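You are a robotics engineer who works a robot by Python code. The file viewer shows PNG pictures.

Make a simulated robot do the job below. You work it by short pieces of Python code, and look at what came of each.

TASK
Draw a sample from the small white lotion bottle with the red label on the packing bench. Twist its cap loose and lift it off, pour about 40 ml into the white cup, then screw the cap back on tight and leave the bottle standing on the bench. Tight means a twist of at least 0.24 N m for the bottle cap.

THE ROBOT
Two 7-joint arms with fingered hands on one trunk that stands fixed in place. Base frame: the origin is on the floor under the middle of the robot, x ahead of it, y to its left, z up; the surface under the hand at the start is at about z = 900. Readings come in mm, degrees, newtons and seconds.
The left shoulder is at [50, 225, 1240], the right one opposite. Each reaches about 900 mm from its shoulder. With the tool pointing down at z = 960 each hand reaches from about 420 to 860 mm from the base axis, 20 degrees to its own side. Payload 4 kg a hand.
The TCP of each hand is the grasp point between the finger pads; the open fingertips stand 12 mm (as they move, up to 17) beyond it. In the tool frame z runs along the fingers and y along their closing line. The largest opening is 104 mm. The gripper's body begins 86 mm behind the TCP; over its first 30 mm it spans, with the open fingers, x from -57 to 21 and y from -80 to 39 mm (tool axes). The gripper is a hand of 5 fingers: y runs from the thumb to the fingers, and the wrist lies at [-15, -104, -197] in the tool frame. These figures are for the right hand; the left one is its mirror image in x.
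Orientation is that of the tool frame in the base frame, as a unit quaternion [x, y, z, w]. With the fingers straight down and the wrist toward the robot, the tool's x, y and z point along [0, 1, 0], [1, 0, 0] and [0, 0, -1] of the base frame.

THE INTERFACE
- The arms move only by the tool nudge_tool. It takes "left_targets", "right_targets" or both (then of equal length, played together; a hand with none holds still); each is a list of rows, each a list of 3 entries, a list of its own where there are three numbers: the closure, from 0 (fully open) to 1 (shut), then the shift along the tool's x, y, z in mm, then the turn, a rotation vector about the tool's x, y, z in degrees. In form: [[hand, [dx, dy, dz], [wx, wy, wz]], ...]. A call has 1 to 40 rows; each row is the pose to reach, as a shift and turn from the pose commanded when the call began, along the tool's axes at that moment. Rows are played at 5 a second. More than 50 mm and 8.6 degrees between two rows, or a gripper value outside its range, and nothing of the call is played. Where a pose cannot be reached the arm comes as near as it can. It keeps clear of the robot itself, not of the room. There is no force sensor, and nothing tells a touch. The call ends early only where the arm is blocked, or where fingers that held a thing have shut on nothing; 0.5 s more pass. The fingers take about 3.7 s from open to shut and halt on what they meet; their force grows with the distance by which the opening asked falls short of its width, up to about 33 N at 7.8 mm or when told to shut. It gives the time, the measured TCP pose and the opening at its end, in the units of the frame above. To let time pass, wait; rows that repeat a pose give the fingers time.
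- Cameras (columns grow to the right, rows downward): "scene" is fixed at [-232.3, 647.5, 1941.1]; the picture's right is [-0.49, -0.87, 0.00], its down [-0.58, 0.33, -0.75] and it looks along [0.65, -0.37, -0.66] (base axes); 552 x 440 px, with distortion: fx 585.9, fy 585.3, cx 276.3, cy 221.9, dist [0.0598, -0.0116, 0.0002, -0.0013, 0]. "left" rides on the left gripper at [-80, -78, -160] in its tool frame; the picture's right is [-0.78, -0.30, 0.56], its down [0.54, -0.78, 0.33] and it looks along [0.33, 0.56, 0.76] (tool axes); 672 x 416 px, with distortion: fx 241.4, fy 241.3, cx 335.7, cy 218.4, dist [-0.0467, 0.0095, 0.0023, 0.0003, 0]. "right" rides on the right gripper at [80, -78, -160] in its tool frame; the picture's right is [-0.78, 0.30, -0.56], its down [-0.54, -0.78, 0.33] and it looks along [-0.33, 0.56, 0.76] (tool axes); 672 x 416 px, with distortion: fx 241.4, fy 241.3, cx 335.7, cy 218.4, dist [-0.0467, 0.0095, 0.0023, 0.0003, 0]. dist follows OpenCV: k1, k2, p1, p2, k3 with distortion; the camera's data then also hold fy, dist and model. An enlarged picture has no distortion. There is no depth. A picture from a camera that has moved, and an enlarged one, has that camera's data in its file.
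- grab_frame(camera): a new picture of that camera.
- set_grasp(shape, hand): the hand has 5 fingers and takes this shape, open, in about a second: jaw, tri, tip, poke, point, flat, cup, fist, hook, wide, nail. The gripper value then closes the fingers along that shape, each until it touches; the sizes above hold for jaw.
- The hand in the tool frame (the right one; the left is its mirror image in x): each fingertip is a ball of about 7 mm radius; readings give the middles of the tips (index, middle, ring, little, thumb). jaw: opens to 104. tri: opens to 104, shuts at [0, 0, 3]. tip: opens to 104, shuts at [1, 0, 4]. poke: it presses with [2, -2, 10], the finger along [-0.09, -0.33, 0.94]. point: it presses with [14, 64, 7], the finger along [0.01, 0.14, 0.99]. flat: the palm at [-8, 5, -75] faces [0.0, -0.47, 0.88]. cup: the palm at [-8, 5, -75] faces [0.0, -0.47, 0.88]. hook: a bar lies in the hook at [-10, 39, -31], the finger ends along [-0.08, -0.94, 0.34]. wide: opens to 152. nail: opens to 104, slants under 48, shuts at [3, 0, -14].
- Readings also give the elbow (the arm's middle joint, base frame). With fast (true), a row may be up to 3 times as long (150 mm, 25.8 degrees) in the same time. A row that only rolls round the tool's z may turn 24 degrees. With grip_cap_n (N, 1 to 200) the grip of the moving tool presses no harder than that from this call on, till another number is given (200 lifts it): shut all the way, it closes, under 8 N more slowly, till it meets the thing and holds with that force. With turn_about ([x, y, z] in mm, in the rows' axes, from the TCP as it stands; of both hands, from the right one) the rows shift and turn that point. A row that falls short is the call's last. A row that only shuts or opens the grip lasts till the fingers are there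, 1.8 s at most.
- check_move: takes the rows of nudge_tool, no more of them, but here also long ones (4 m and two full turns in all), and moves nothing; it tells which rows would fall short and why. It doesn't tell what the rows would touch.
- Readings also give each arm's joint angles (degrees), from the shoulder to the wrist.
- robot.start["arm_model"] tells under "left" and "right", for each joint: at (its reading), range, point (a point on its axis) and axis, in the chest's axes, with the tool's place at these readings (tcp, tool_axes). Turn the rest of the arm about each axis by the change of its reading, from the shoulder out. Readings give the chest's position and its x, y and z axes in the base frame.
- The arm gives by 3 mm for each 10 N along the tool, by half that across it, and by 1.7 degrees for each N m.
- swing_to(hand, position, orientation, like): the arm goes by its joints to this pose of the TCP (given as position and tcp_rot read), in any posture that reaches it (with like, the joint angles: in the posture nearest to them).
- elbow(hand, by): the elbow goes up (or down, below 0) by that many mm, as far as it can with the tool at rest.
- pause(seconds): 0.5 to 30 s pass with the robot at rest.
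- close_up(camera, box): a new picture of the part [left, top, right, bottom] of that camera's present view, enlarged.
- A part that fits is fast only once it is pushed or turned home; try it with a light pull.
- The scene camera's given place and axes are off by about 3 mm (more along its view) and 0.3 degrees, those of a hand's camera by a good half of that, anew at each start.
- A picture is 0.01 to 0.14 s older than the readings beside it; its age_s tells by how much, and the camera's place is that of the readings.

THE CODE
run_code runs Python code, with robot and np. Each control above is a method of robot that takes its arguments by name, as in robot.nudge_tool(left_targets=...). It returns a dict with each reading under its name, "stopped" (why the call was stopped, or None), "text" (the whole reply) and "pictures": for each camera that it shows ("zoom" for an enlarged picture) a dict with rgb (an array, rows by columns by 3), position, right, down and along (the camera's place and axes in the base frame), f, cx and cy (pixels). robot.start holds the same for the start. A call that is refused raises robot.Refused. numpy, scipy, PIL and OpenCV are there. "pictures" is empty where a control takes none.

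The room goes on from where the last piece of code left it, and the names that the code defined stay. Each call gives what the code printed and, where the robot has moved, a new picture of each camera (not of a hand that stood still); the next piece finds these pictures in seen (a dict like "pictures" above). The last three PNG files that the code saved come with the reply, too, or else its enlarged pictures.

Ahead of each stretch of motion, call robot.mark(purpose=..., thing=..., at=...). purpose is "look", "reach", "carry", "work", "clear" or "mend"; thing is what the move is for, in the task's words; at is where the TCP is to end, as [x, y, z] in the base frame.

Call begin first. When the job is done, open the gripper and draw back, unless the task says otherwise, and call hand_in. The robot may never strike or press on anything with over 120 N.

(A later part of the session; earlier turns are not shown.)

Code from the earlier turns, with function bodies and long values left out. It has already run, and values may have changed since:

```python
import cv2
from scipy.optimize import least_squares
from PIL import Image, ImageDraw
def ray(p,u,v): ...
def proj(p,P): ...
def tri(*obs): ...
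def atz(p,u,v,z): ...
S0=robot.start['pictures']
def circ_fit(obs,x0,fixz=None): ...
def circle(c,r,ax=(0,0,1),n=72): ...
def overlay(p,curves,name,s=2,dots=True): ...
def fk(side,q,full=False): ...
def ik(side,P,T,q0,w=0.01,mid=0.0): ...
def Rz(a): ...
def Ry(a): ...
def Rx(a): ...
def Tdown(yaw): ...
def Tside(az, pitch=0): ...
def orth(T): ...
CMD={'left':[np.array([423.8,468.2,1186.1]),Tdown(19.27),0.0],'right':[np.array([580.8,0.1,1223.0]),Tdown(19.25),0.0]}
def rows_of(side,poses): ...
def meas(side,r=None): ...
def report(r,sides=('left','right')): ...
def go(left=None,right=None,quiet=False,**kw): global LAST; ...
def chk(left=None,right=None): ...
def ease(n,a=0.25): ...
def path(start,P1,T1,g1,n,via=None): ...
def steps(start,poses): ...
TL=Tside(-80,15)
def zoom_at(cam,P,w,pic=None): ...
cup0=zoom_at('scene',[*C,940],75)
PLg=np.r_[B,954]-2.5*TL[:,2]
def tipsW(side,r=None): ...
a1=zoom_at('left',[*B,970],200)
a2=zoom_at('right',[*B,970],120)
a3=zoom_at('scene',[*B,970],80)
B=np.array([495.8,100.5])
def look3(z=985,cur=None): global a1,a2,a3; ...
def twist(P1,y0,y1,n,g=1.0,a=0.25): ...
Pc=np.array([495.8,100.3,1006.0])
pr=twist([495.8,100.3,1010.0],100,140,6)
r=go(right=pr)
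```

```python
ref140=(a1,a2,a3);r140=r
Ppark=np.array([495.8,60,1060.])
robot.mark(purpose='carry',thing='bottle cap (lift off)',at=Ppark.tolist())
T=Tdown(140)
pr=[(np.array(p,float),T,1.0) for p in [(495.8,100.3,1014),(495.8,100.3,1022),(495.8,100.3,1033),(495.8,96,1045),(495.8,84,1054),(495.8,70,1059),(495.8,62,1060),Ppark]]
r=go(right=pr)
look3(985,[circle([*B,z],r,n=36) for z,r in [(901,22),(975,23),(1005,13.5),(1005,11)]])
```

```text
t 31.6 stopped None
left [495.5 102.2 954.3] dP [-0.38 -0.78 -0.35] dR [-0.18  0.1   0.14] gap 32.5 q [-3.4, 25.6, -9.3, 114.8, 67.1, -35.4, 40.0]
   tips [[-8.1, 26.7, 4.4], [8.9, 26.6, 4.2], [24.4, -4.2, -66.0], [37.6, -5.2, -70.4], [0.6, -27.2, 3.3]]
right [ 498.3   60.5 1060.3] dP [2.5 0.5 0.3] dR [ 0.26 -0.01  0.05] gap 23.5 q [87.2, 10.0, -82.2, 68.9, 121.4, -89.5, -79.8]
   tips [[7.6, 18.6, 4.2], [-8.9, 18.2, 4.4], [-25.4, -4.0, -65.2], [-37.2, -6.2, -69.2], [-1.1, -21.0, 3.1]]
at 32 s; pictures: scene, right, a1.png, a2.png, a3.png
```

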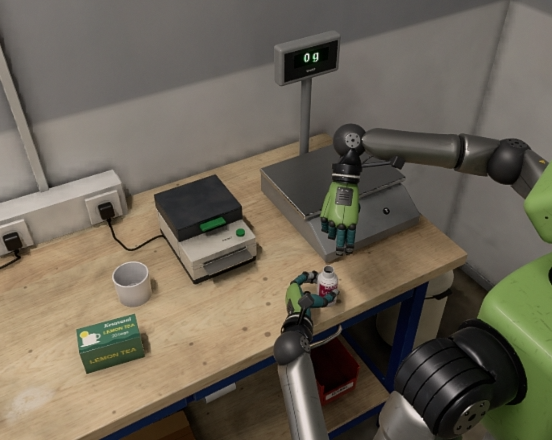

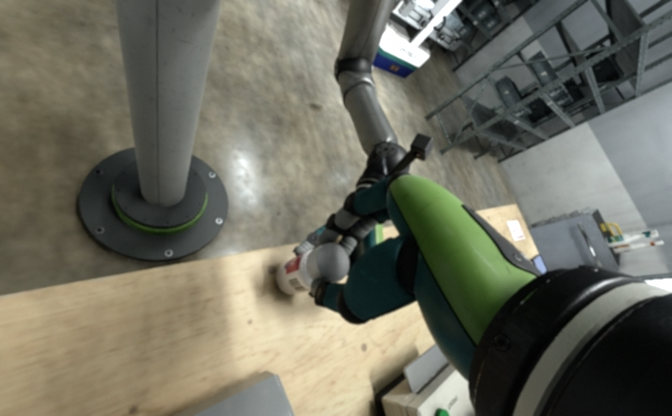

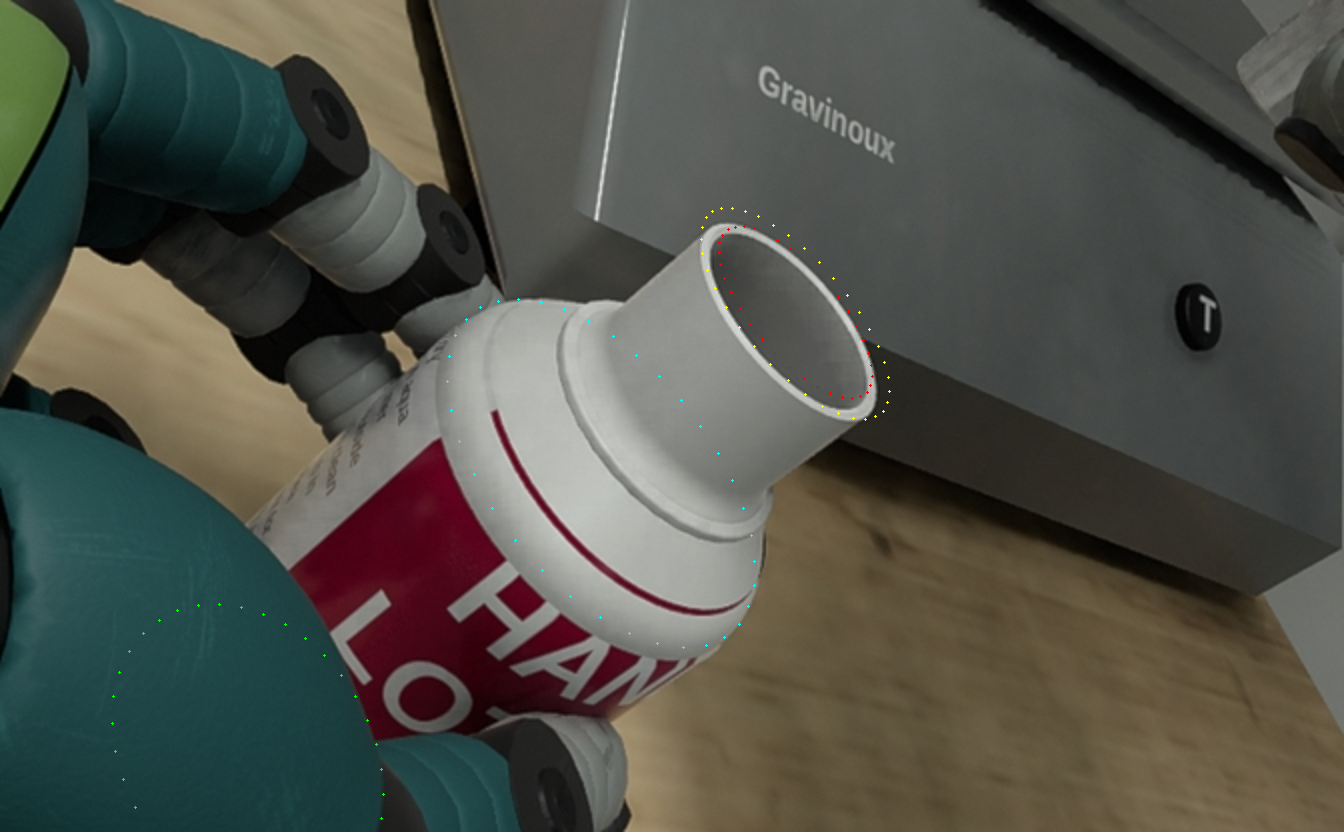

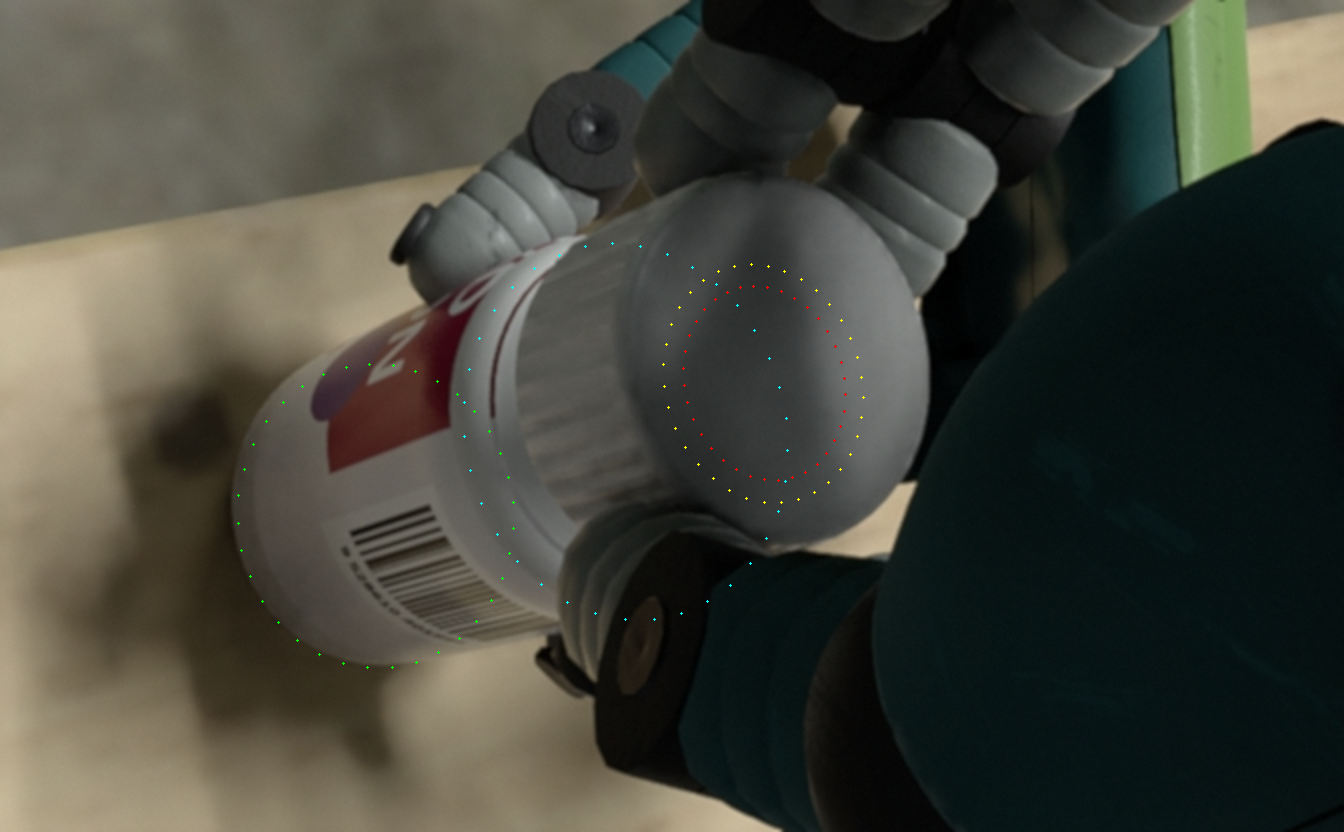

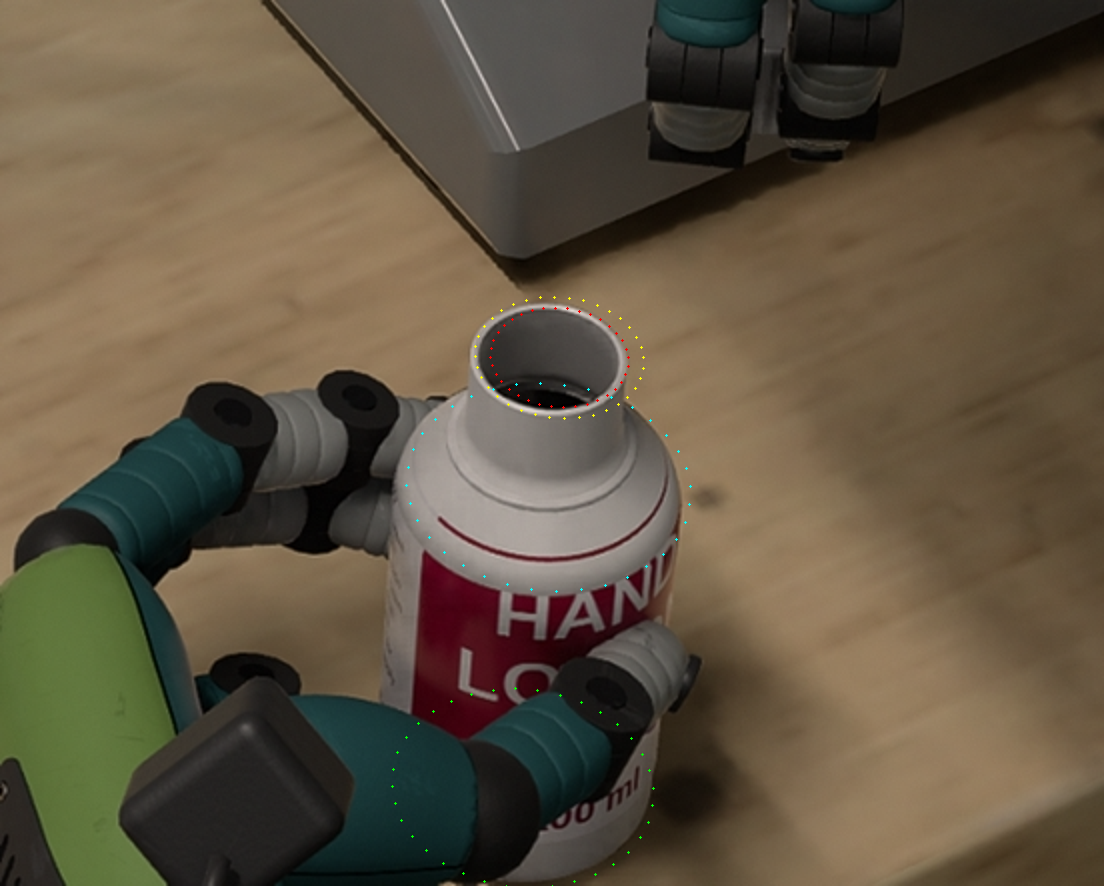

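```python
refOpen=(a1,a2,a3);rOpen=r
print('stand',atz(S0['left'],275,175,900))
# bottle volume model
g=np.arange(-22.75,23,0.5);zz=np.arange(2.25,104,0.5)
X,Y,Z=np.meshgrid(g,g,zz,indexing='ij')
rin=np.interp(Z,[2,5,73,77,87,104],[19,21.8,21.8,20,11.2,11.2])
m=np.hypot(X,Y)<rin;Xv,Zv=X[m],Z[m]
def capv(th,head=0):
    t=np.radians(th);h=(Zv-104)*np.cos(t)-(Xv-11.2)*np.sin(t)
    return (h<head).sum()*0.125/1000
print([(th,round(capv(th),1)) for th in (0,40,50,55,60,64,68,70,72,74,76,78,80,82,84,86,88,90,95)])
AZ=-70
lip0=np.r_[B,1004]+12.4*np.array([np.cos(np.radians(-80)),np.sin(np.radians(-80)),0])
lipT=TL.T@(lip0-PLg);print('lipT',lipT)
hdir=np.array([np.cos(np.radians(AZ)),np.sin(np.radians(AZ)),0])
C=np.array([733.5,477.8])
def pourpose(th,back=15):
    zl=np.interp(th,[30,40,50,60,70,80,90],[1042,1027,1015,1005,998,993,990])
    T=Tside(AZ,15+th);L=np.r_[C,zl]-back*hdir
    return (L-T@lipT,T,1.0)
bott=np.vstack([circle([*B,z],np.interp(z,[900,974,978,988,1004],[23,23,21.5,12.4,12.4]),n=36) for z in np.arange(900,1005,2)])
bottT=(bott-PLg)@TL
handT=np.array([[x,y,z] for x in np.linspace(-24,58,6) for y in np.linspace(-80,60,8) for z in np.linspace(-129,-30,6)]+[[x,y,z] for x in (-17,0,17) for y in (-40,-30,30,45) for z in (-20,0,11)]+[[15+a,-104+b,-197+c] for a in (-40,0,40) for b in (-40,0,40) for c in (-40,0,40)])
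def dbox(P,lo,hi): return np.linalg.norm(np.maximum(np.maximum(np.array(lo)-P,P-np.array(hi)),0),axis=1).min()
def clear(pose):
    out=[]
    for pts in (bottT,handT):
        P=pose[0]+pts@pose[1].T
        rr=np.hypot(*(P[:,:2]-C).T)
        out+=[np.hypot(np.maximum(np.abs(rr-38.5)-1.5,0),np.maximum(P[:,2]-971,0)).min(),dbox(P,[556,509,900],[641,640,970]),dbox(P,[660,178,900],[940,350,1030]),P[:,2].min()-900]
    return np.round(out)
P40=pourpose(40)
n=24;carry=[]
ctrl=[PLg,PLg+[0,0,110],np.array([540,330,1075.]),P40[0]+[-25,0,75],P40[0]]
for s in ease(n,0.3):
    pts=ctrl
    while len(pts)>1: pts=[a*(1-s)+b*s for a,b in zip(pts[:-1],pts[1:])]
    u=np.clip((s-0.45)/0.55,0,1);u=u*u*(2-u)
    carry.append((pts[0],Tside(-80+(AZ+80)*s,15+40*u),1.0))
for p in carry: print(p[0],clear(p))
for th in range(40,95,10): print(th,pourpose(th)[0],clear(pourpose(th)))
print(steps(CMD['left'],carry))
chk(carry+[pourpose(t) for t in range(45,96,5)])
```

```text
stand [843.57 895.97 900.  ]
[(0, np.float64(125.3)), (40, np.float64(121.6)), (50, np.float64(117.7)), (55, np.float64(114.4)), (60, np.float64(109.7)), (64, np.float64(104.5)), (68, np.float64(97.4)), (70, np.float64(92.8)), (72, np.float64(87.1)), (74, np.float64(80.5)), (76, np.float64(73.1)), (78, np.float64(65.6)), (80, np.float64(57.9)), (82, np.float64(50.2)), (84, np.float64(42.6)), (86, np.float64(35.2)), (88, np.float64(28.1)), (90, np.float64(22.0)), (95, np.float64(7.6))]
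lipT [-51.51  -0.51   1.55]
[495.89 103.   956.46] [383. 390. 159.   2. 264. 243. 115.   8.]
[495.95 103.35 961.76] [383. 390. 158.   7. 264. 243. 115.  14.]
[496.26 104.81 970.21] [381. 388. 158.  16. 263. 243. 114.  22.]
[497.1  108.65 981.23] [378. 384. 155.  27. 260. 241. 113.  33.]
[498.94 116.42 994.1 ] [370. 376. 150.  39. 254. 237. 110.  46.]
[ 502.4   129.86 1007.97] [357. 362. 143.  53. 243. 230. 105.  60.]
[ 508.28  150.62 1021.91] [336. 341. 132.  67. 226. 212.  99.  74.]
[ 517.05  178.69 1034.49] [308. 312. 120.  80. 205. 186.  91.  86.]
[ 528.22  211.09 1044.39] [276. 279. 109.  90. 181. 157.  81.  96.]
[ 541.65  246.59 1051.8 ] [241. 244.  95.  97. 157. 127.  69. 104.]
[ 557.13  284.05 1056.89] [203. 207.  80. 102. 134.  99.  55. 109.]
[ 574.37  322.35 1059.8 ] [164. 169.  63. 105. 109.  78.  42. 112.]
[ 592.99  360.4  1060.62] [126. 131.  45. 105.  83.  71.  30. 115.]
[ 612.5   397.11 1059.38] [ 89.  93.  45. 102.  60.  62.  55. 116.]
[ 632.37  431.43 1056.1 ] [ 57.  60.  64.  98.  51.  52.  82. 117.]
[ 651.94  462.33 1050.71] [ 34.  36.  89.  91.  54.  47.  96. 117.]
[ 670.44  488.74 1043.15] [ 19.  24. 110.  83.  52.  45. 112. 115.]
[ 685.62  508.02 1034.32] [ 15.  21. 127.  74.  44.  41. 127. 111.]
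[ 696.81  520.37 1025.26] [ 16.  26. 137.  65.  39.  37. 139. 106.]
[ 704.5   527.44 1016.7 ] [ 15.  31. 140.  57.  36.  32. 145.  97.]
[ 709.41  530.91 1009.28] [ 12.  35. 141.  50.  34.  27. 148.  90.]
[ 712.26  532.22 1003.56] [  9.  37. 141.  45.  30.  23. 150.  85.]
[713.69 532.53 999.96] [  7.  39. 141.  42.  28.  21. 150.  81.]
[714.11 532.55 998.72] [  6.  39. 141.  41.  27.  20. 150.  80.]
40 [714.11 532.55 998.72] [  6.  39. 141.  41.  27.  20. 150.  80.]
50 [712.66 536.55 994.63] [  7.  35. 141.  40.  24.  27. 152.  77.]
60 [711.69 539.2  993.16] [  6.  32. 141.  44.  22.  30. 148.  78.]
70 [711.25 540.41 995.05] [  6.  31. 140.  52.  22.  30. 144.  83.]
80 [711.34 540.16 999.03] [  7.  33. 139.  65.  24.  33. 138.  87.]
90 [ 711.97  538.45 1004.83] [ 10.  39. 138.  79.  27.  39. 128.  90.]
(np.float64(42.36166147234406), np.float64(5.672178592900336))
every row is in reach
left fingertips at the last pose, as now bent (base frame): [[739.0, 540.0, 1002.0], [734.0, 555.0, 1008.0], [709.0, 537.0, 1079.0], [704.0, 545.0, 1088.0], [687.0, 530.0, 1006.0]]
at 32 s; pictures: scene
```

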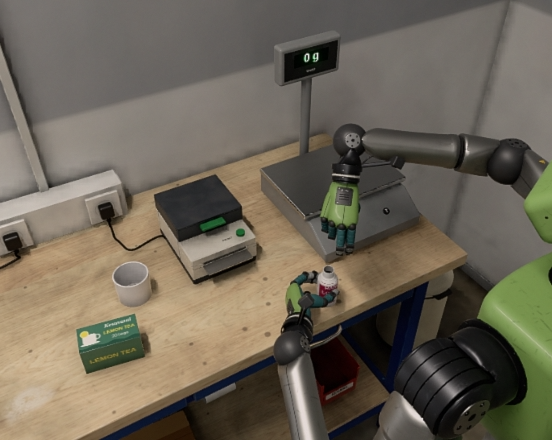

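```python
def pourpose(th,back=15):
    zl=np.interp(th,[30,40,50,60,70,80,90],[1046,1031,1018,1008,1001,995,991])
    T=Tside(AZ,15+th);L=np.r_[C,zl]-back*hdir
    return (L-T@lipT,T,1.0)
P40=pourpose(40)
def carrypath(n,Pstart):
    out=[];ctrl=[Pstart,Pstart+[0,0,115],np.array([530,340,1080.]),P40[0]+[-30,8,80],P40[0]]
    for s in np.r_[0,ease(n,0.3)]:
        pts=ctrl
        while len(pts)>1: pts=[a*(1-s)+b*s for a,b in zip(pts[:-1],pts[1:])]
        u=np.clip((s-0.45)/0.55,0,1);u=u*u*(2-u)
        out.append((pts[0],Tside(-80+(AZ+80)*s,15+40*u),1.0))
    return out
carry=carrypath(25,PLg)[1:]
print(np.min([clear(p) for p in carry[3:]],0))
robot.mark(purpose='carry',thing='lotion bottle (to the white cup)',at=P40[0].tolist())
r=go(carry)
def cupcur(): return [circle([*C,z],r,n=48) for z,r in [(970.5,40),(970.5,37.3),(905,33.5)]]
def lookcup(cur=None):
    global c1,c2
    c1=zoom_at('left',[*C,955],190);c2=zoom_at('scene',[*C,950],75)
    overlay(c1,cur if cur is not None else cupcur(),'c1.png');overlay(c2,[],'c2.png',s=1)
lookcup()
```

```text
[ 9. 24. 49. 26. 30. 24. 41. 32.]
t 37.0 stopped None
left [ 715.4  532.7 1003.8] dP [1.29 0.15 1.08] dR [-0.27 -0.09 -0.08] gap 30.7 q [59.8, 43.5, -16.7, 36.1, 71.8, -62.7, -0.4]
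   tips [[-6.8, 25.9, 3.9], [10.0, 25.0, 4.1], [24.4, -4.2, -66.0], [37.6, -5.2, -70.4], [-0.9, -26.7, 3.5]]
right [ 498.5   60.7 1060.1] dP [2.7 0.7 0.1] dR [0.1  0.05 0.05] gap 23.8 q [87.2, 9.9, -82.2, 68.8, 121.4, -89.5, -79.8]
   tips [[7.6, 18.6, 4.2], [-8.9, 18.2, 4.4], [-25.4, -4.0, -65.2], [-37.2, -6.2, -69.2], [-1.1, -21.0, 3.1]]
at 37 s; pictures: scene, left, c1.png, c2.png
```

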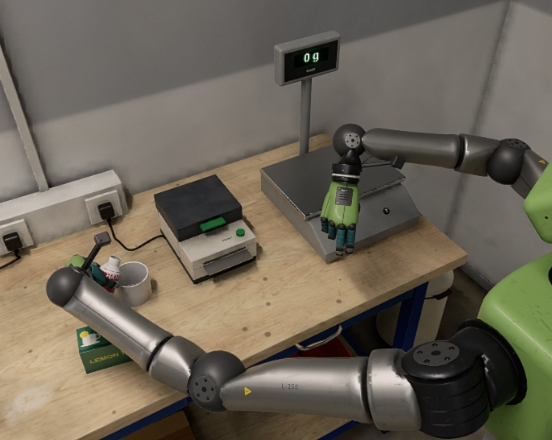

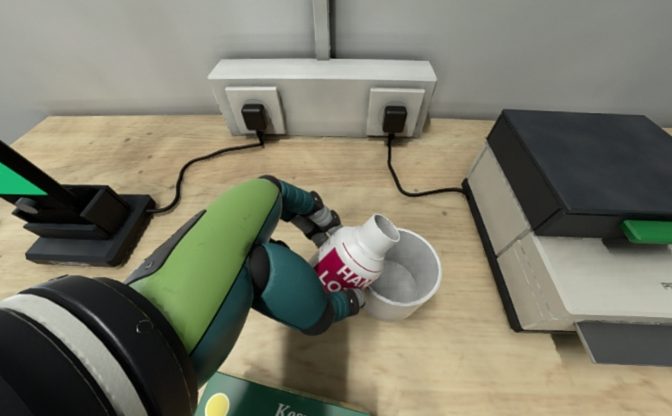

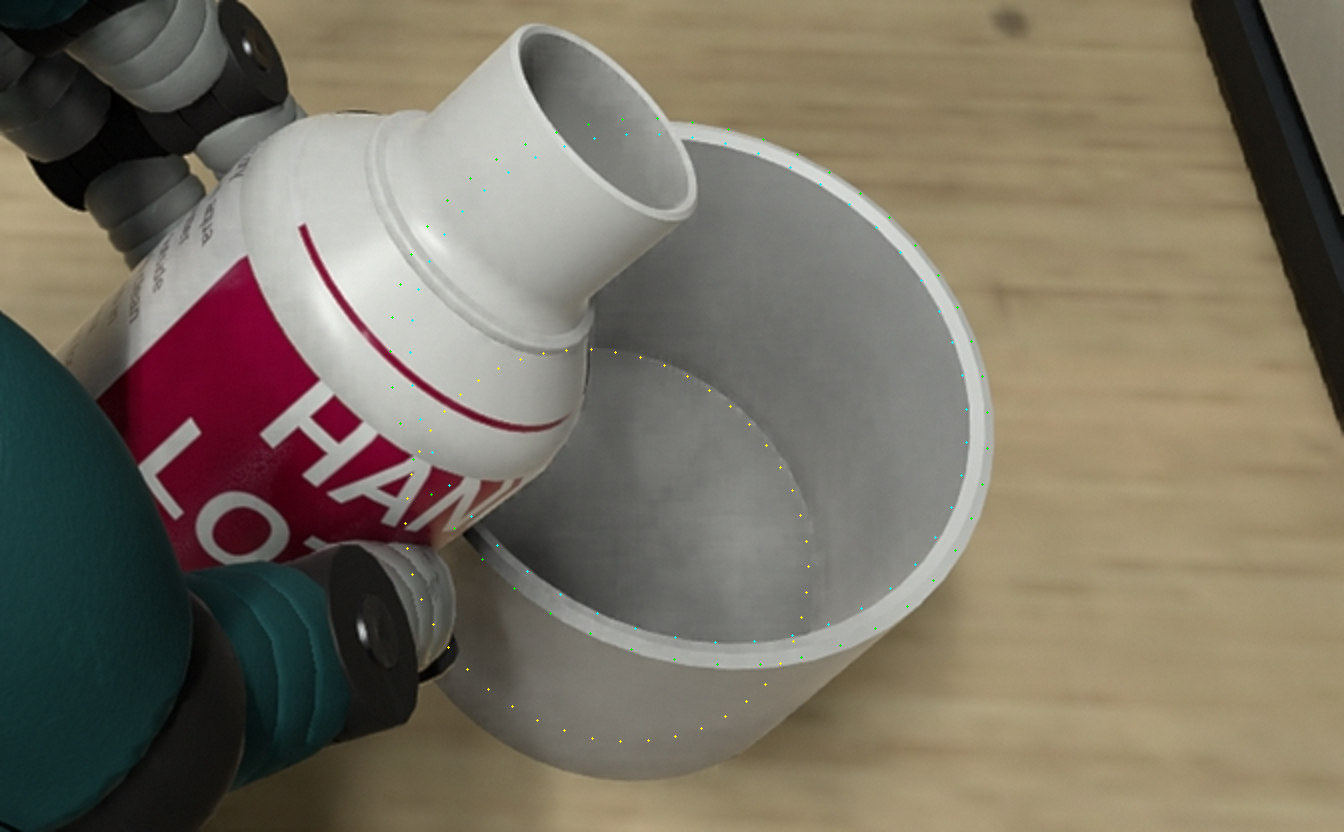

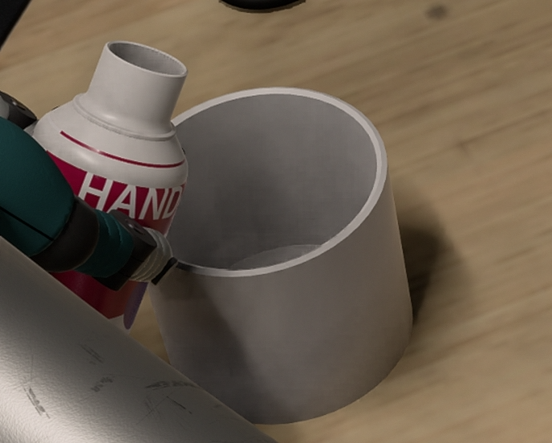

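```python
c40=(c1,c2)
robot.mark(purpose='work',thing='lotion bottle (pour 40 ml into the white cup)',at=pourpose(82)[0].tolist())
TH=40
def tilt(th,n):
    global TH
    r=go([pourpose(TH+(th-TH)*s) for s in ease(n)],quiet=True);TH=th;report(r,['left']);return r
r=tilt(60,7)
lookcup()
def toolcam(p,side,r):
    P,T=meas(side,r);q=dict(p)
    cam={'left':([-80,-78,-160],),'right':([80,-78,-160],)}[side][0]
    q['position']=np.array(cam,float)
    for k in ('right','down','along'): q[k]=CAMAX[side][k]
    return q
CAMAX={s:{k:meas(s,robot.start)[1].T@S0[s][k] for k in ('right','down','along')} for s in ('left','right')}
def rewarp(src,dst):  # same camera mount, other zoom
    s=dst['f']/src['f'];M=np.array([[s,0,dst['cx']-s*src['cx']],[0,s,dst['cy']-s*src['cy']]])
    return cv2.warpAffine(np.array(src['rgb']),M,(dst['rgb'].shape[1],dst['rgb'].shape[0]))
def edges_on(src,dst,name):
    w=rewarp(src,dst);w=cv2.resize(w,None,fx=2,fy=2,interpolation=cv2.INTER_CUBIC)
    e=cv2.Canny(cv2.GaussianBlur(w,(5,5),1.2),25,60)
    o=cv2.resize(np.array(dst['rgb']),None,fx=2,fy=2,interpolation=cv2.INTER_CUBIC);o[e>0]=[0,255,0];Image.fromarray(o).save(name)
edges_on(refOpen[0],c1,'e.png')
```

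```text
t 38.7 stopped None
left [712.  539.6 995.5] dP [ 0.31  0.4  -0.66] dR [ 0.12  0.18 -0.06] gap 30.7 q [60.6, 44.6, -27.0, 45.8, 55.8, -63.3, 8.3]
   tips [[-6.8, 25.9, 3.9], [10.0, 25.0, 4.1], [24.4, -4.2, -66.0], [37.6, -5.2, -70.4], [-0.9, -26.7, 3.5]]
at 39 s; pictures: scene, left, c1.png, c2.png, e.png
```

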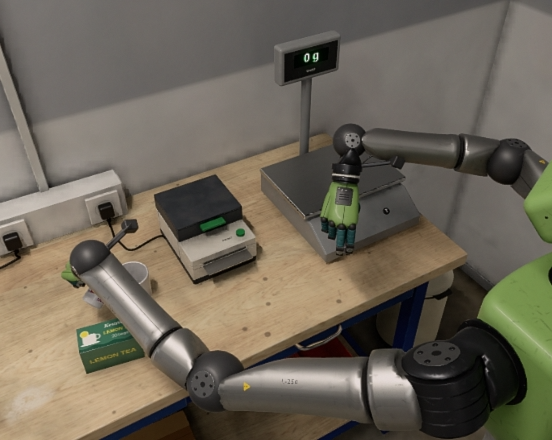

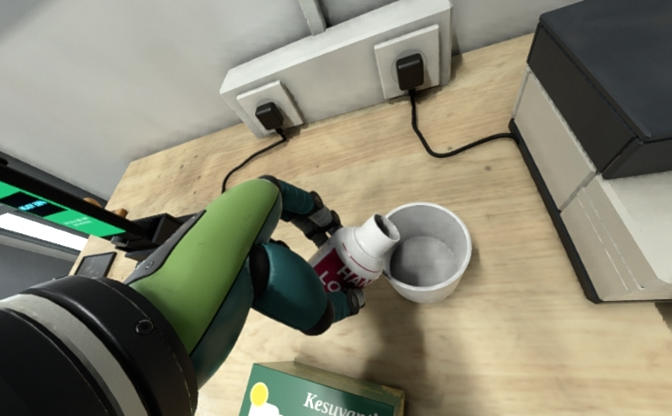

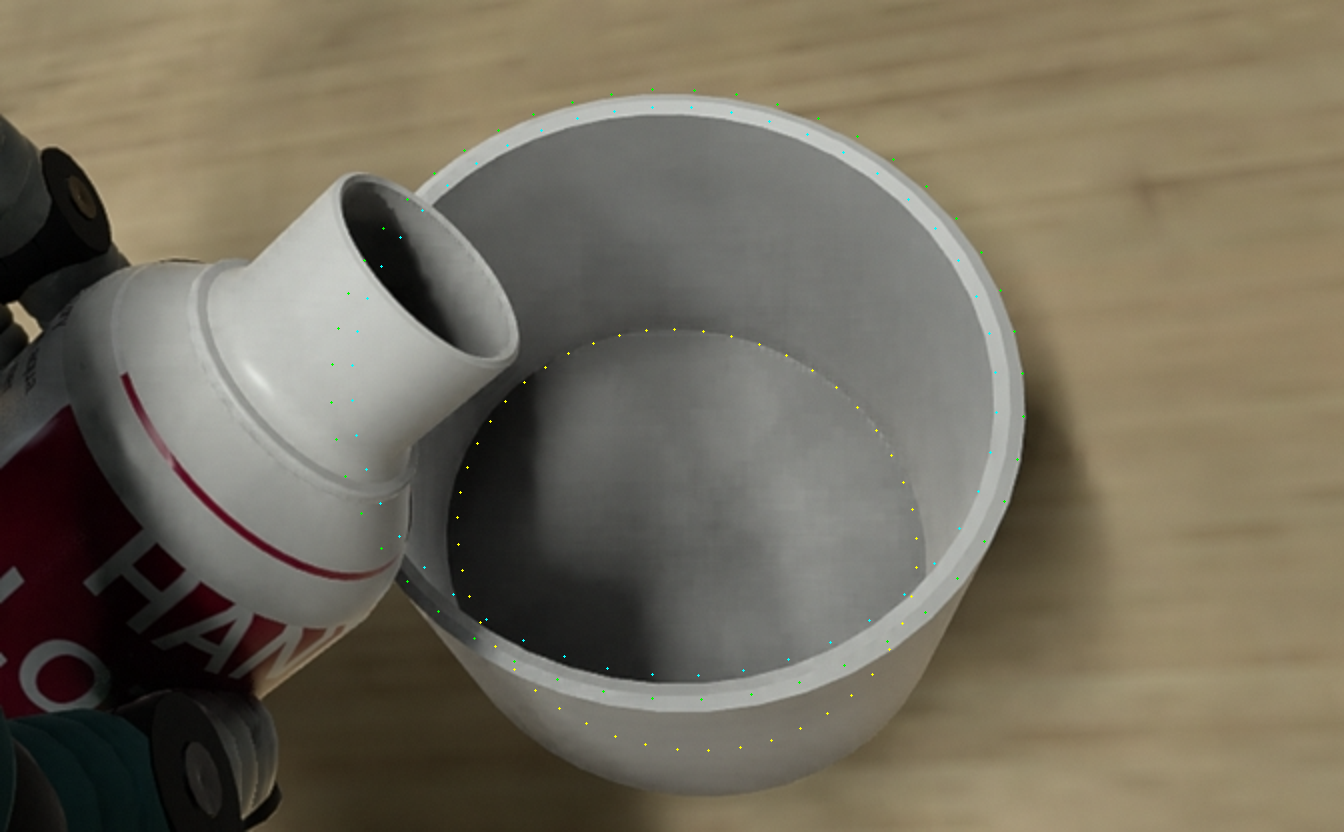

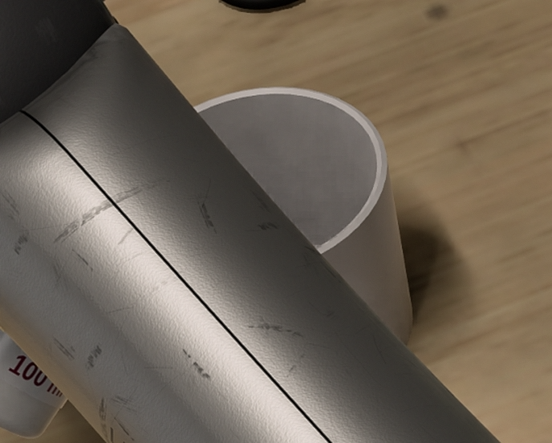

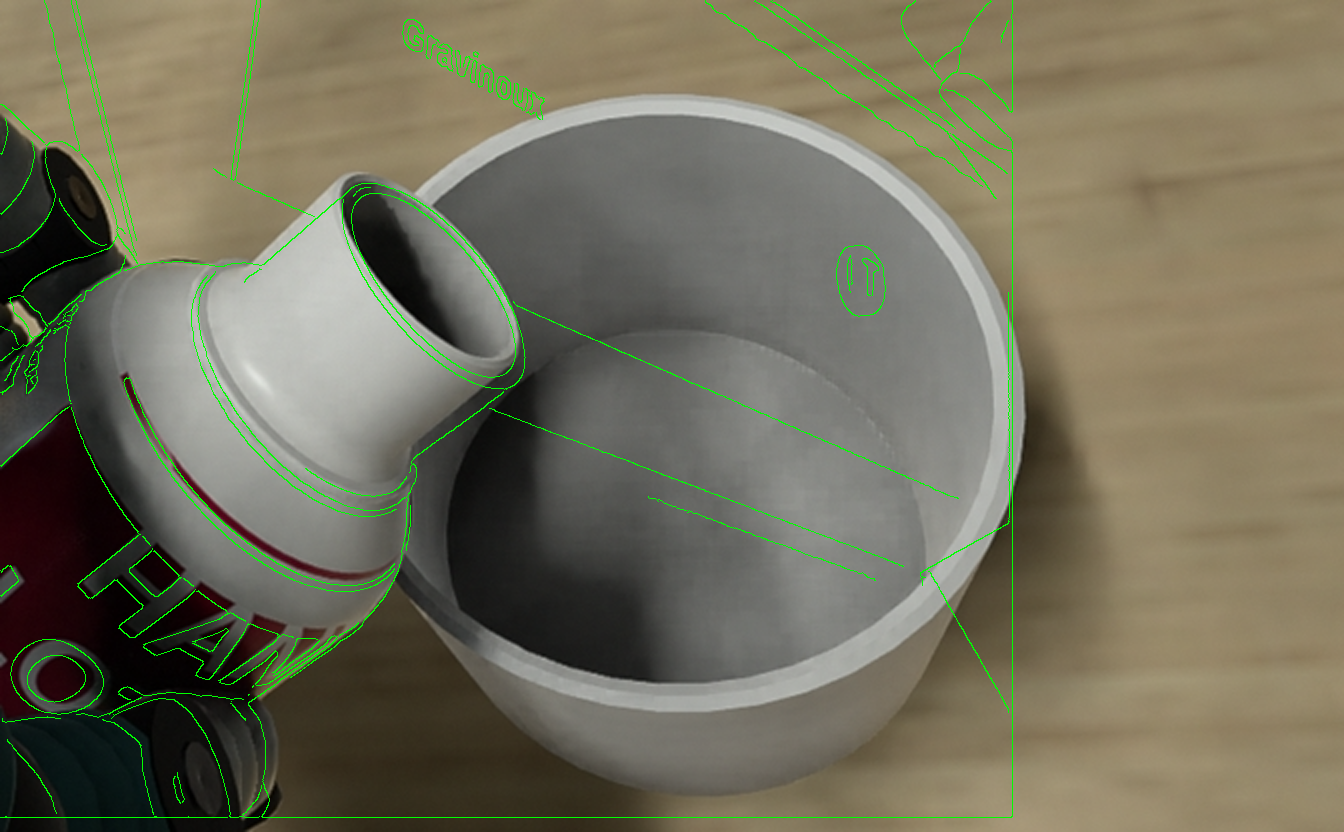

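```python
c60=(c1,c2)
from scipy.ndimage import map_coordinates,gaussian_filter
def h2(pts): return [((u+0.5)/2-0.5,(v+0.5)/2-0.5) for u,v in pts]
def snap(p,c,r,angs,w=3.0,pol=0,sig=0.8,ax=None,chan=None):
    im=np.array(p['rgb']).astype(float);im=im.mean(2) if chan is None else im@np.array(chan,float)
    im=gaussian_filter(im,sig);out=[]
    for a in np.radians(angs):
        s=np.arange(-w,w+0.01,0.1);prof=0
        for da in np.radians([-2,-1,0,1,2]):
            e=np.array([np.cos(a+da),np.sin(a+da),0]);tt=np.array([-e[1],e[0],0])
            if ax is not None: e=ax@e;tt=ax@tt
            u0,u1,u2=proj(p,[c+r*e,c+r*e+0.1*tt,c+(r+0.1)*e]);t=u1-u0;n=np.array([t[1],-t[0]])/np.linalg.norm(t)
            if n@(u2-u0)<0:n=-n
            if da==0:U,N=u0,n
            prof=prof+map_coordinates(im,[u0[1]+s*n[1],u0[0]+s*n[0]],order=3,prefilter=False)
        gr=np.gradient(prof);gr=np.abs(gr) if pol==0 else gr*pol
        k=np.argmax(gr)
        if 0<k<len(s)-1: out.append(U+s[k]*N)
    return np.array(out)
def fit1(p,pts,z,x0):
    def res(x): return [np.hypot(*(atz(p,u,v,z)[:2]-x[:2]))-x[2] for u,v in pts]
    s=least_squares(res,x0,loss='soft_l1',f_scale=0.15);return s.x,np.median(np.abs(s.fun))
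def refine(p,pts,z,angs,pol,w=2.5,chan=None):
    x,_=fit1(p,pts,z,[*C,36])
    for i in range(2):
        q=snap(p,np.r_[x[:2],z],x[2],angs,w,pol,chan=chan);x,e=fit1(p,q,z,x)
    return q,x,e
V={}
V['60']=(c60[0],refine(c60[0],h2([(450,186),(670,114),(900,195),(993,400),(900,600),(680,683),(470,615)]),970,np.arange(-220,30,4),1),
  refine(c60[0],h2([(447,540),(480,430),(570,352),(680,329),(800,358),(890,440),(927,550)]),905,np.arange(-100,115,4),0))
V['40']=(c40[0],refine(c40[0],h2([(700,141),(850,198),(950,325),(968,450),(900,582),(740,644),(560,592)]),970,np.arange(-210,0,4),1),
  refine(c40[0],h2([(600,349),(680,369),(750,418),(800,490),(814,560),(808,620)]),905,np.arange(-100,0,4),0))
V['S']=(cup0,refine(cup0,h2([(254,350),(320,225),(540,144),(690,190),(741,290),(670,420),(460,496),(300,440)]),970,np.arange(-180,180,4),1),
  refine(cup0,h2([(448,490),(480,471),(520,457),(570,447),(625,445)]),905,np.arange(-32,20,3),0))
for k,v in V.items(): print(k,v[1][1:],v[2][1:])
def resall(x):
    rt,rf,zf=x[:3];out=[]
    for i,(k,v) in enumerate(V.items()):
        c=x[3+3*i:5+3*i];dz=x[5+3*i]
        out+=[np.hypot(*(atz(v[0],u,w,970+dz)[:2]-c))-rt for u,w in v[1][0]]
        out+=[np.hypot(*(atz(v[0],u,w,zf+dz)[:2]-c))-rf for u,w in v[2][0]]
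        out+=[dz*0.2]
    return out
s=least_squares(resall,[37,34,905]+[*C,0]*3,loss='soft_l1',f_scale=0.15);print(s.x,np.median(np.abs(s.fun)))
RT,RF,ZF=s.x[:3]
overlay(c60[0],[circle([*s.x[3:5],970+s.x[5]],RT),circle([*s.x[3:5],ZF+s.x[5]],RF)],'c1.png')
overlay(cup0,[circle([*s.x[9:11],970+s.x[11]],RT),circle([*s.x[9:11],ZF+s.x[11]],RF),circle([*s.x[9:11],900+s.x[11]],RF+3)],'c2.png')
```

```text
60 (array([732.79, 478.25,  37.27]), np.float64(0.013906512209409527)) (array([732.15, 478.26,  34.89]), np.float64(0.025908361045125616))
40 (array([733.47, 477.15,  37.09]), np.float64(0.013787589740303474)) (array([732.74, 477.63,  34.88]), np.float64(0.026575629734736594))
S (array([733.88, 480.77,  36.91]), np.float64(0.056215782501855216)) (array([733.37, 480.7 ,  33.58]), np.float64(0.027274643198609283))
[ 36.94  34.97 903.1  732.09 478.25   1.75 733.1  477.34   0.8  734.09 480.72  -0.24] 0.029302642138205215
at 39 s; pictures: c1.png, c2.png
```

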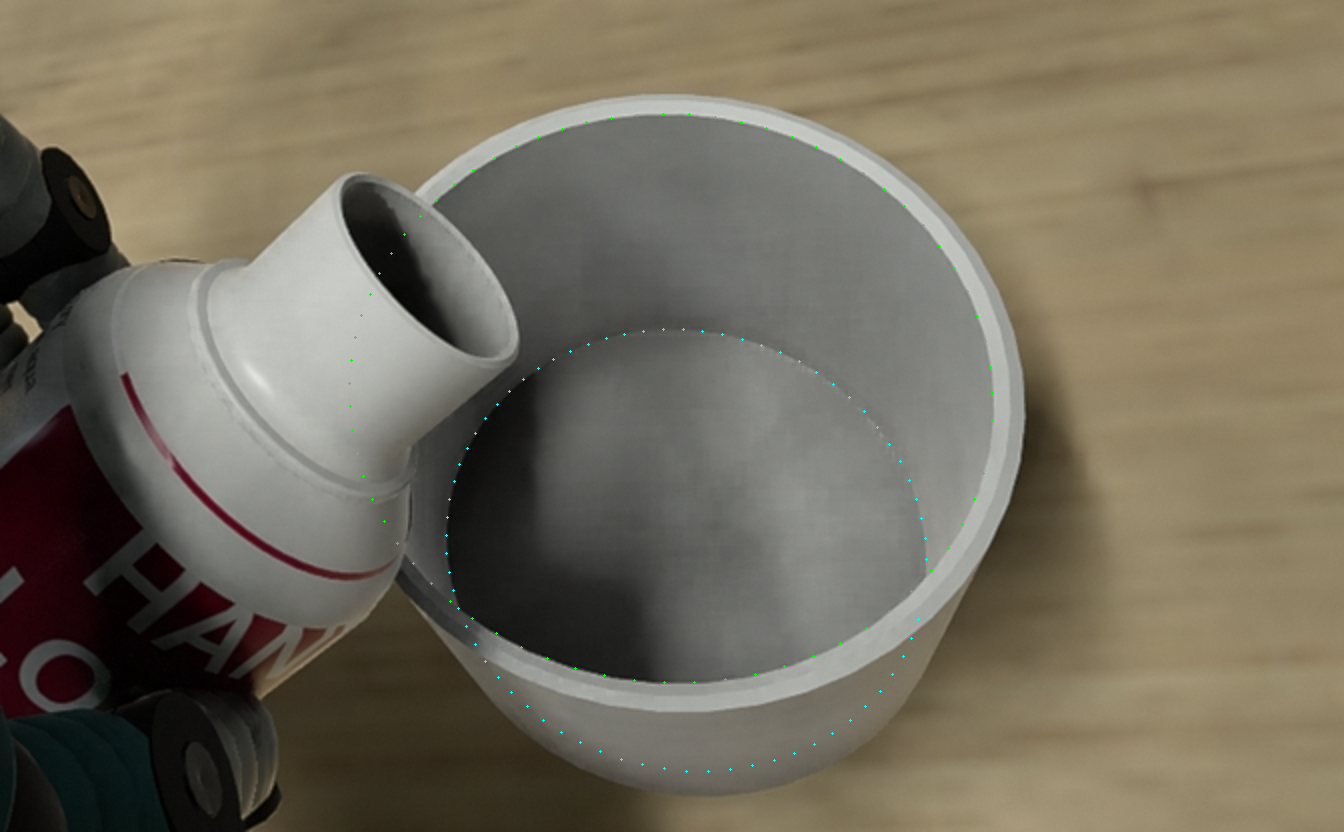

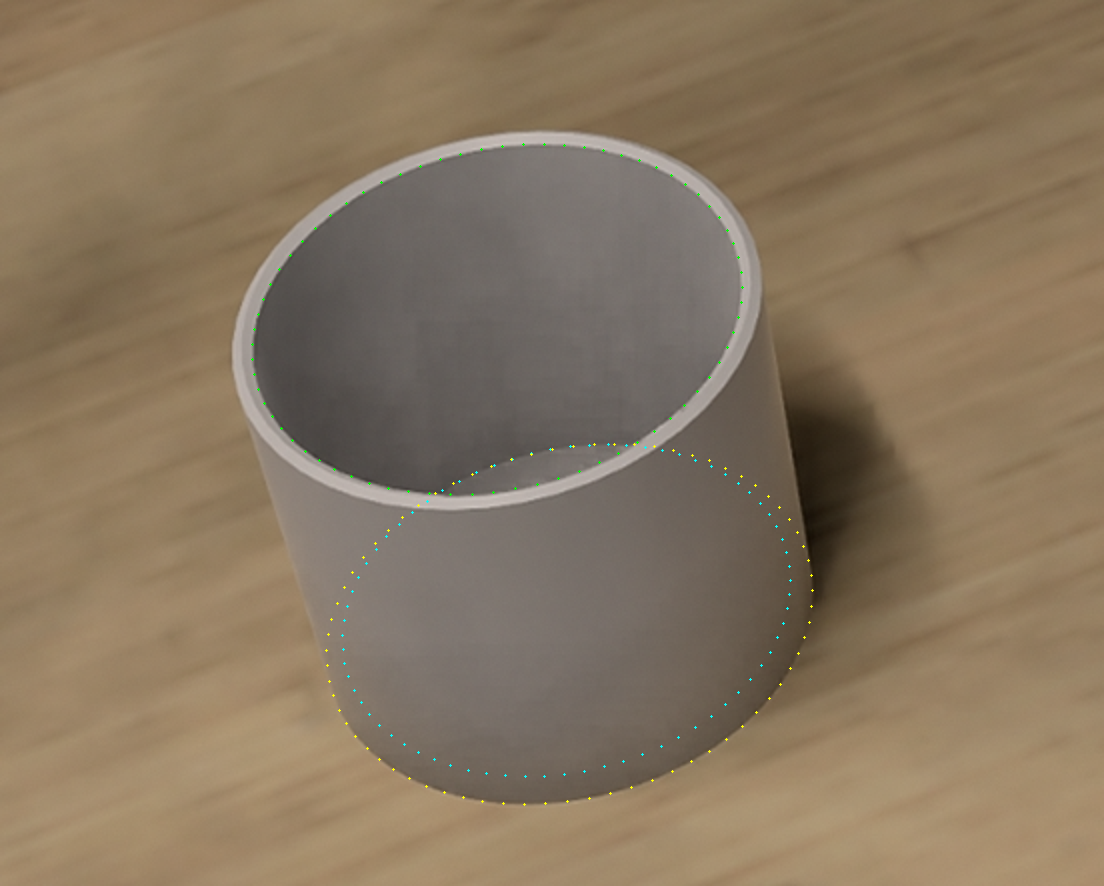

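```python
def lookcup(cur=[]):
    global c1
    c1=zoom_at('left',[*C,955],190)
    overlay(c1,cur,'c1.png')
r=tilt(71,7)
lookcup()
```

```text
t 41.0 stopped None
left [710.5 540.9 999. ] dP [-0.74  0.44  0.65] dR [-0.09 -0.13  0.05] gap 30.7 q [62.1, 44.5, -32.2, 49.6, 46.9, -65.5, 12.2]
   tips [[-6.8, 25.9, 3.9], [10.0, 25.0, 4.1], [24.4, -4.2, -66.0], [37.6, -5.2, -70.4], [-0.9, -26.7, 3.5]]
at 41 s; pictures: scene, left, c1.png
```

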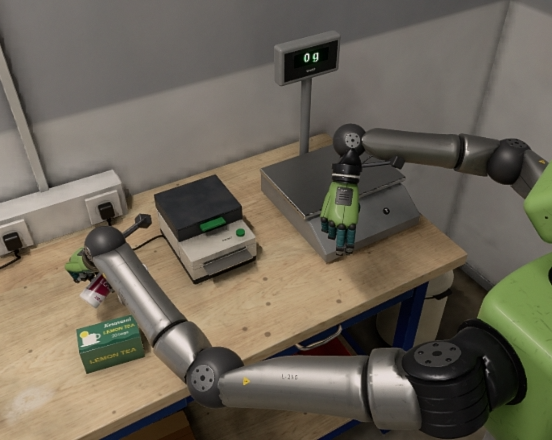

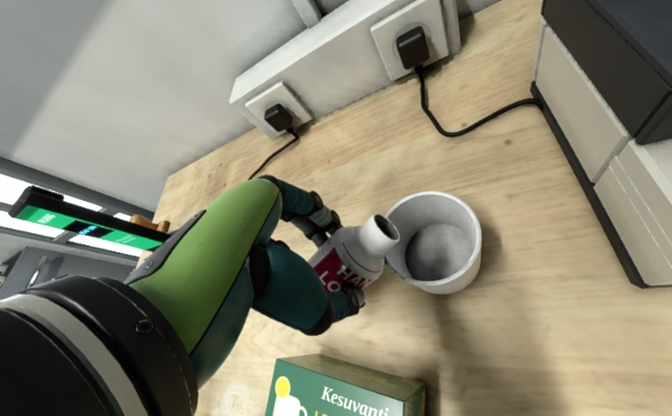

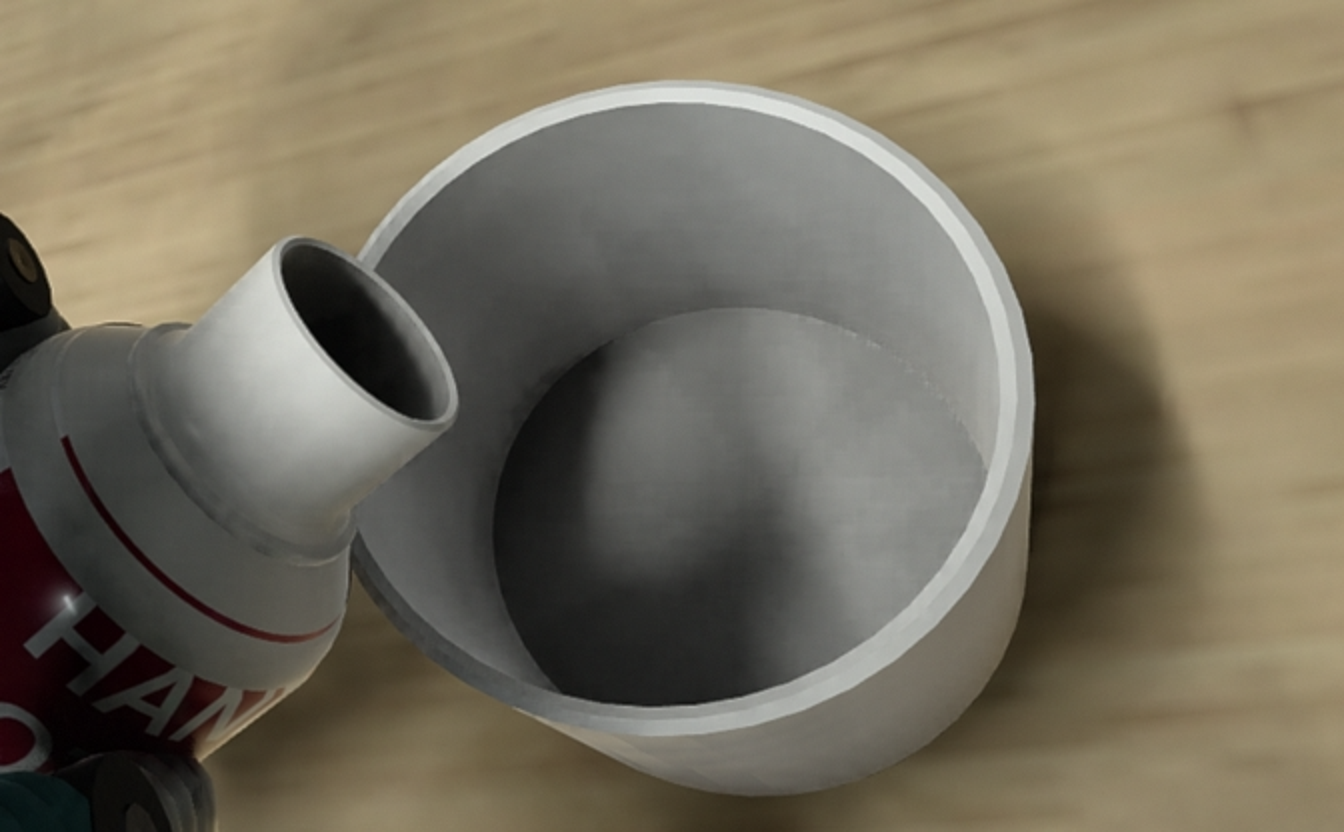

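```python
c71=c1
r=tilt(76,5)
lookcup()
```

```text
t 43.4 stopped None
left [710.8 541.3 999.8] dP [-0.44  0.86 -0.05] dR [0.15 0.01 0.11] gap 30.7 q [63.1, 43.9, -34.9, 50.5, 42.5, -66.9, 13.5]
   tips [[-6.8, 25.9, 3.9], [10.0, 25.0, 4.1], [24.4, -4.2, -66.0], [37.6, -5.2, -70.4], [-0.9, -26.7, 3.5]]
at 43 s; pictures: scene, left, c1.png
```

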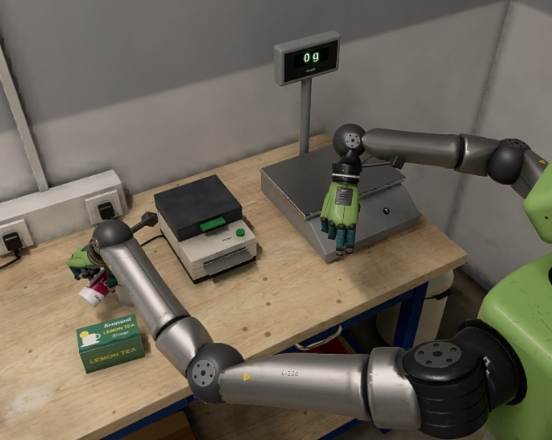

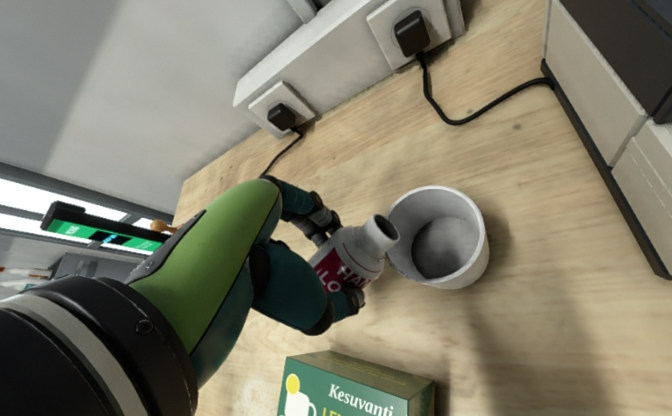

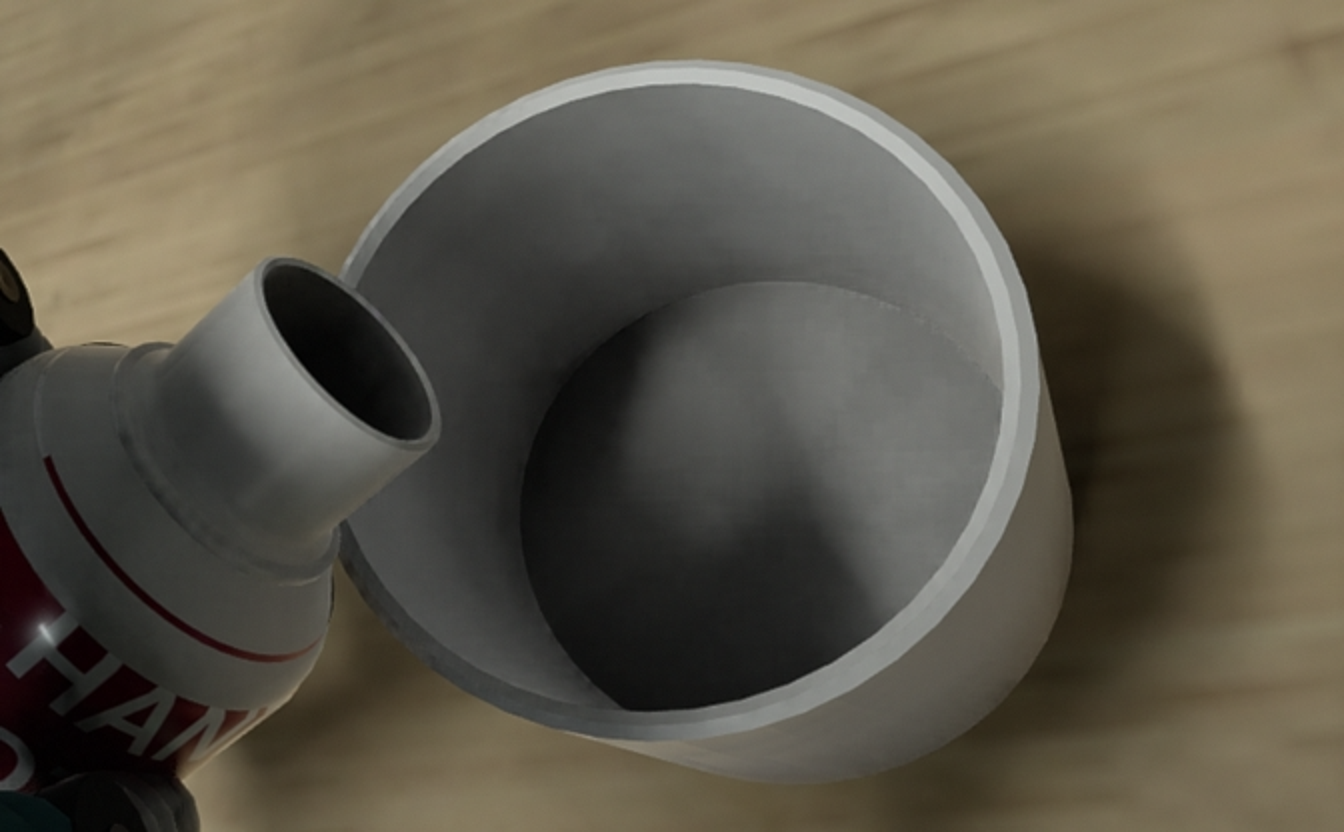

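```python
c76=c1
def rimfit(p,angs=np.arange(-210,30,4)):
    im=gaussian_filter(np.array(p['rgb']).astype(float).mean(2),1.0)
    a=np.radians(angs);E=np.stack([np.cos(a),np.sin(a),0*a],1);best=(-1e9,)
    for dx in np.arange(-4,4.1,0.5):
        for dy in np.arange(-4,4.1,0.5):
            c=np.r_[C+[dx,dy],971];u1=proj(p,c+E*(RT+0.8));u0=proj(p,c+E*(RT-0.8))
            sc_=(map_coordinates(im,u1.T[::-1],order=1)-map_coordinates(im,u0.T[::-1],order=1)).mean()
            if sc_>best[0]:best=(sc_,c)
    c=best[1]
    for i in range(2):
        q=snap(p,c,RT,angs,3,1)
        s=least_squares(lambda x:[np.hypot(*(atz(p,u,v,x[2])[:2]-x[:2]))-RT for u,v in q]+[(x[2]-971)*0.05],c,loss='soft_l1',f_scale=0.1);c=s.x
    return c,np.median(np.abs(s.fun))
DEP=970-ZF
def rh(h): return RF+(RT-RF)*h/DEP
def vol(h): return np.pi*h*(RF**2+RF*rh(h)+rh(h)**2)/3000
def level(p,angs=np.arange(-20,110,2),rimangs=np.arange(-210,30,4)):
    c,e=rimfit(p,rimangs);im=np.array(p['rgb']).astype(float)
    a=np.radians(angs);E=np.stack([np.cos(a),np.sin(a),0*a],1);hs=np.arange(-4,22,0.1)
    prof=np.array([[map_coordinates(gaussian_filter(im[...,k],0.7),proj(p,c+[0,0,h-DEP]+E*rh(h)).T[::-1],order=1) for k in range(3)] for h in hs])
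    gr=np.abs(np.gradient(prof,axis=0)).mean((1,2));k=np.argmax(gaussian_filter(gr,1.5))
    print('rim',c,round(e,3),'level',round(hs[k],2),'ml',round(vol(hs[k]),1),'peak/median',round(gr[k]/np.median(gr),1))
    return c,hs[k]
for p in (c60[0],c71,c76): level(p)
edges_on(c60[0],c76,'e.png')
```

```text
rim [732.05 478.26 971.8 ] 0.01 level 0.2 ml 0.8 peak/median 4.2
rim [732.2  477.73 970.65] 0.013 level 0.2 ml 0.8 peak/median 8.5
rim [733.17 477.09 970.9 ] 0.017 level 0.2 ml 0.8 peak/median 7.7
at 43 s; pictures: e.png
```

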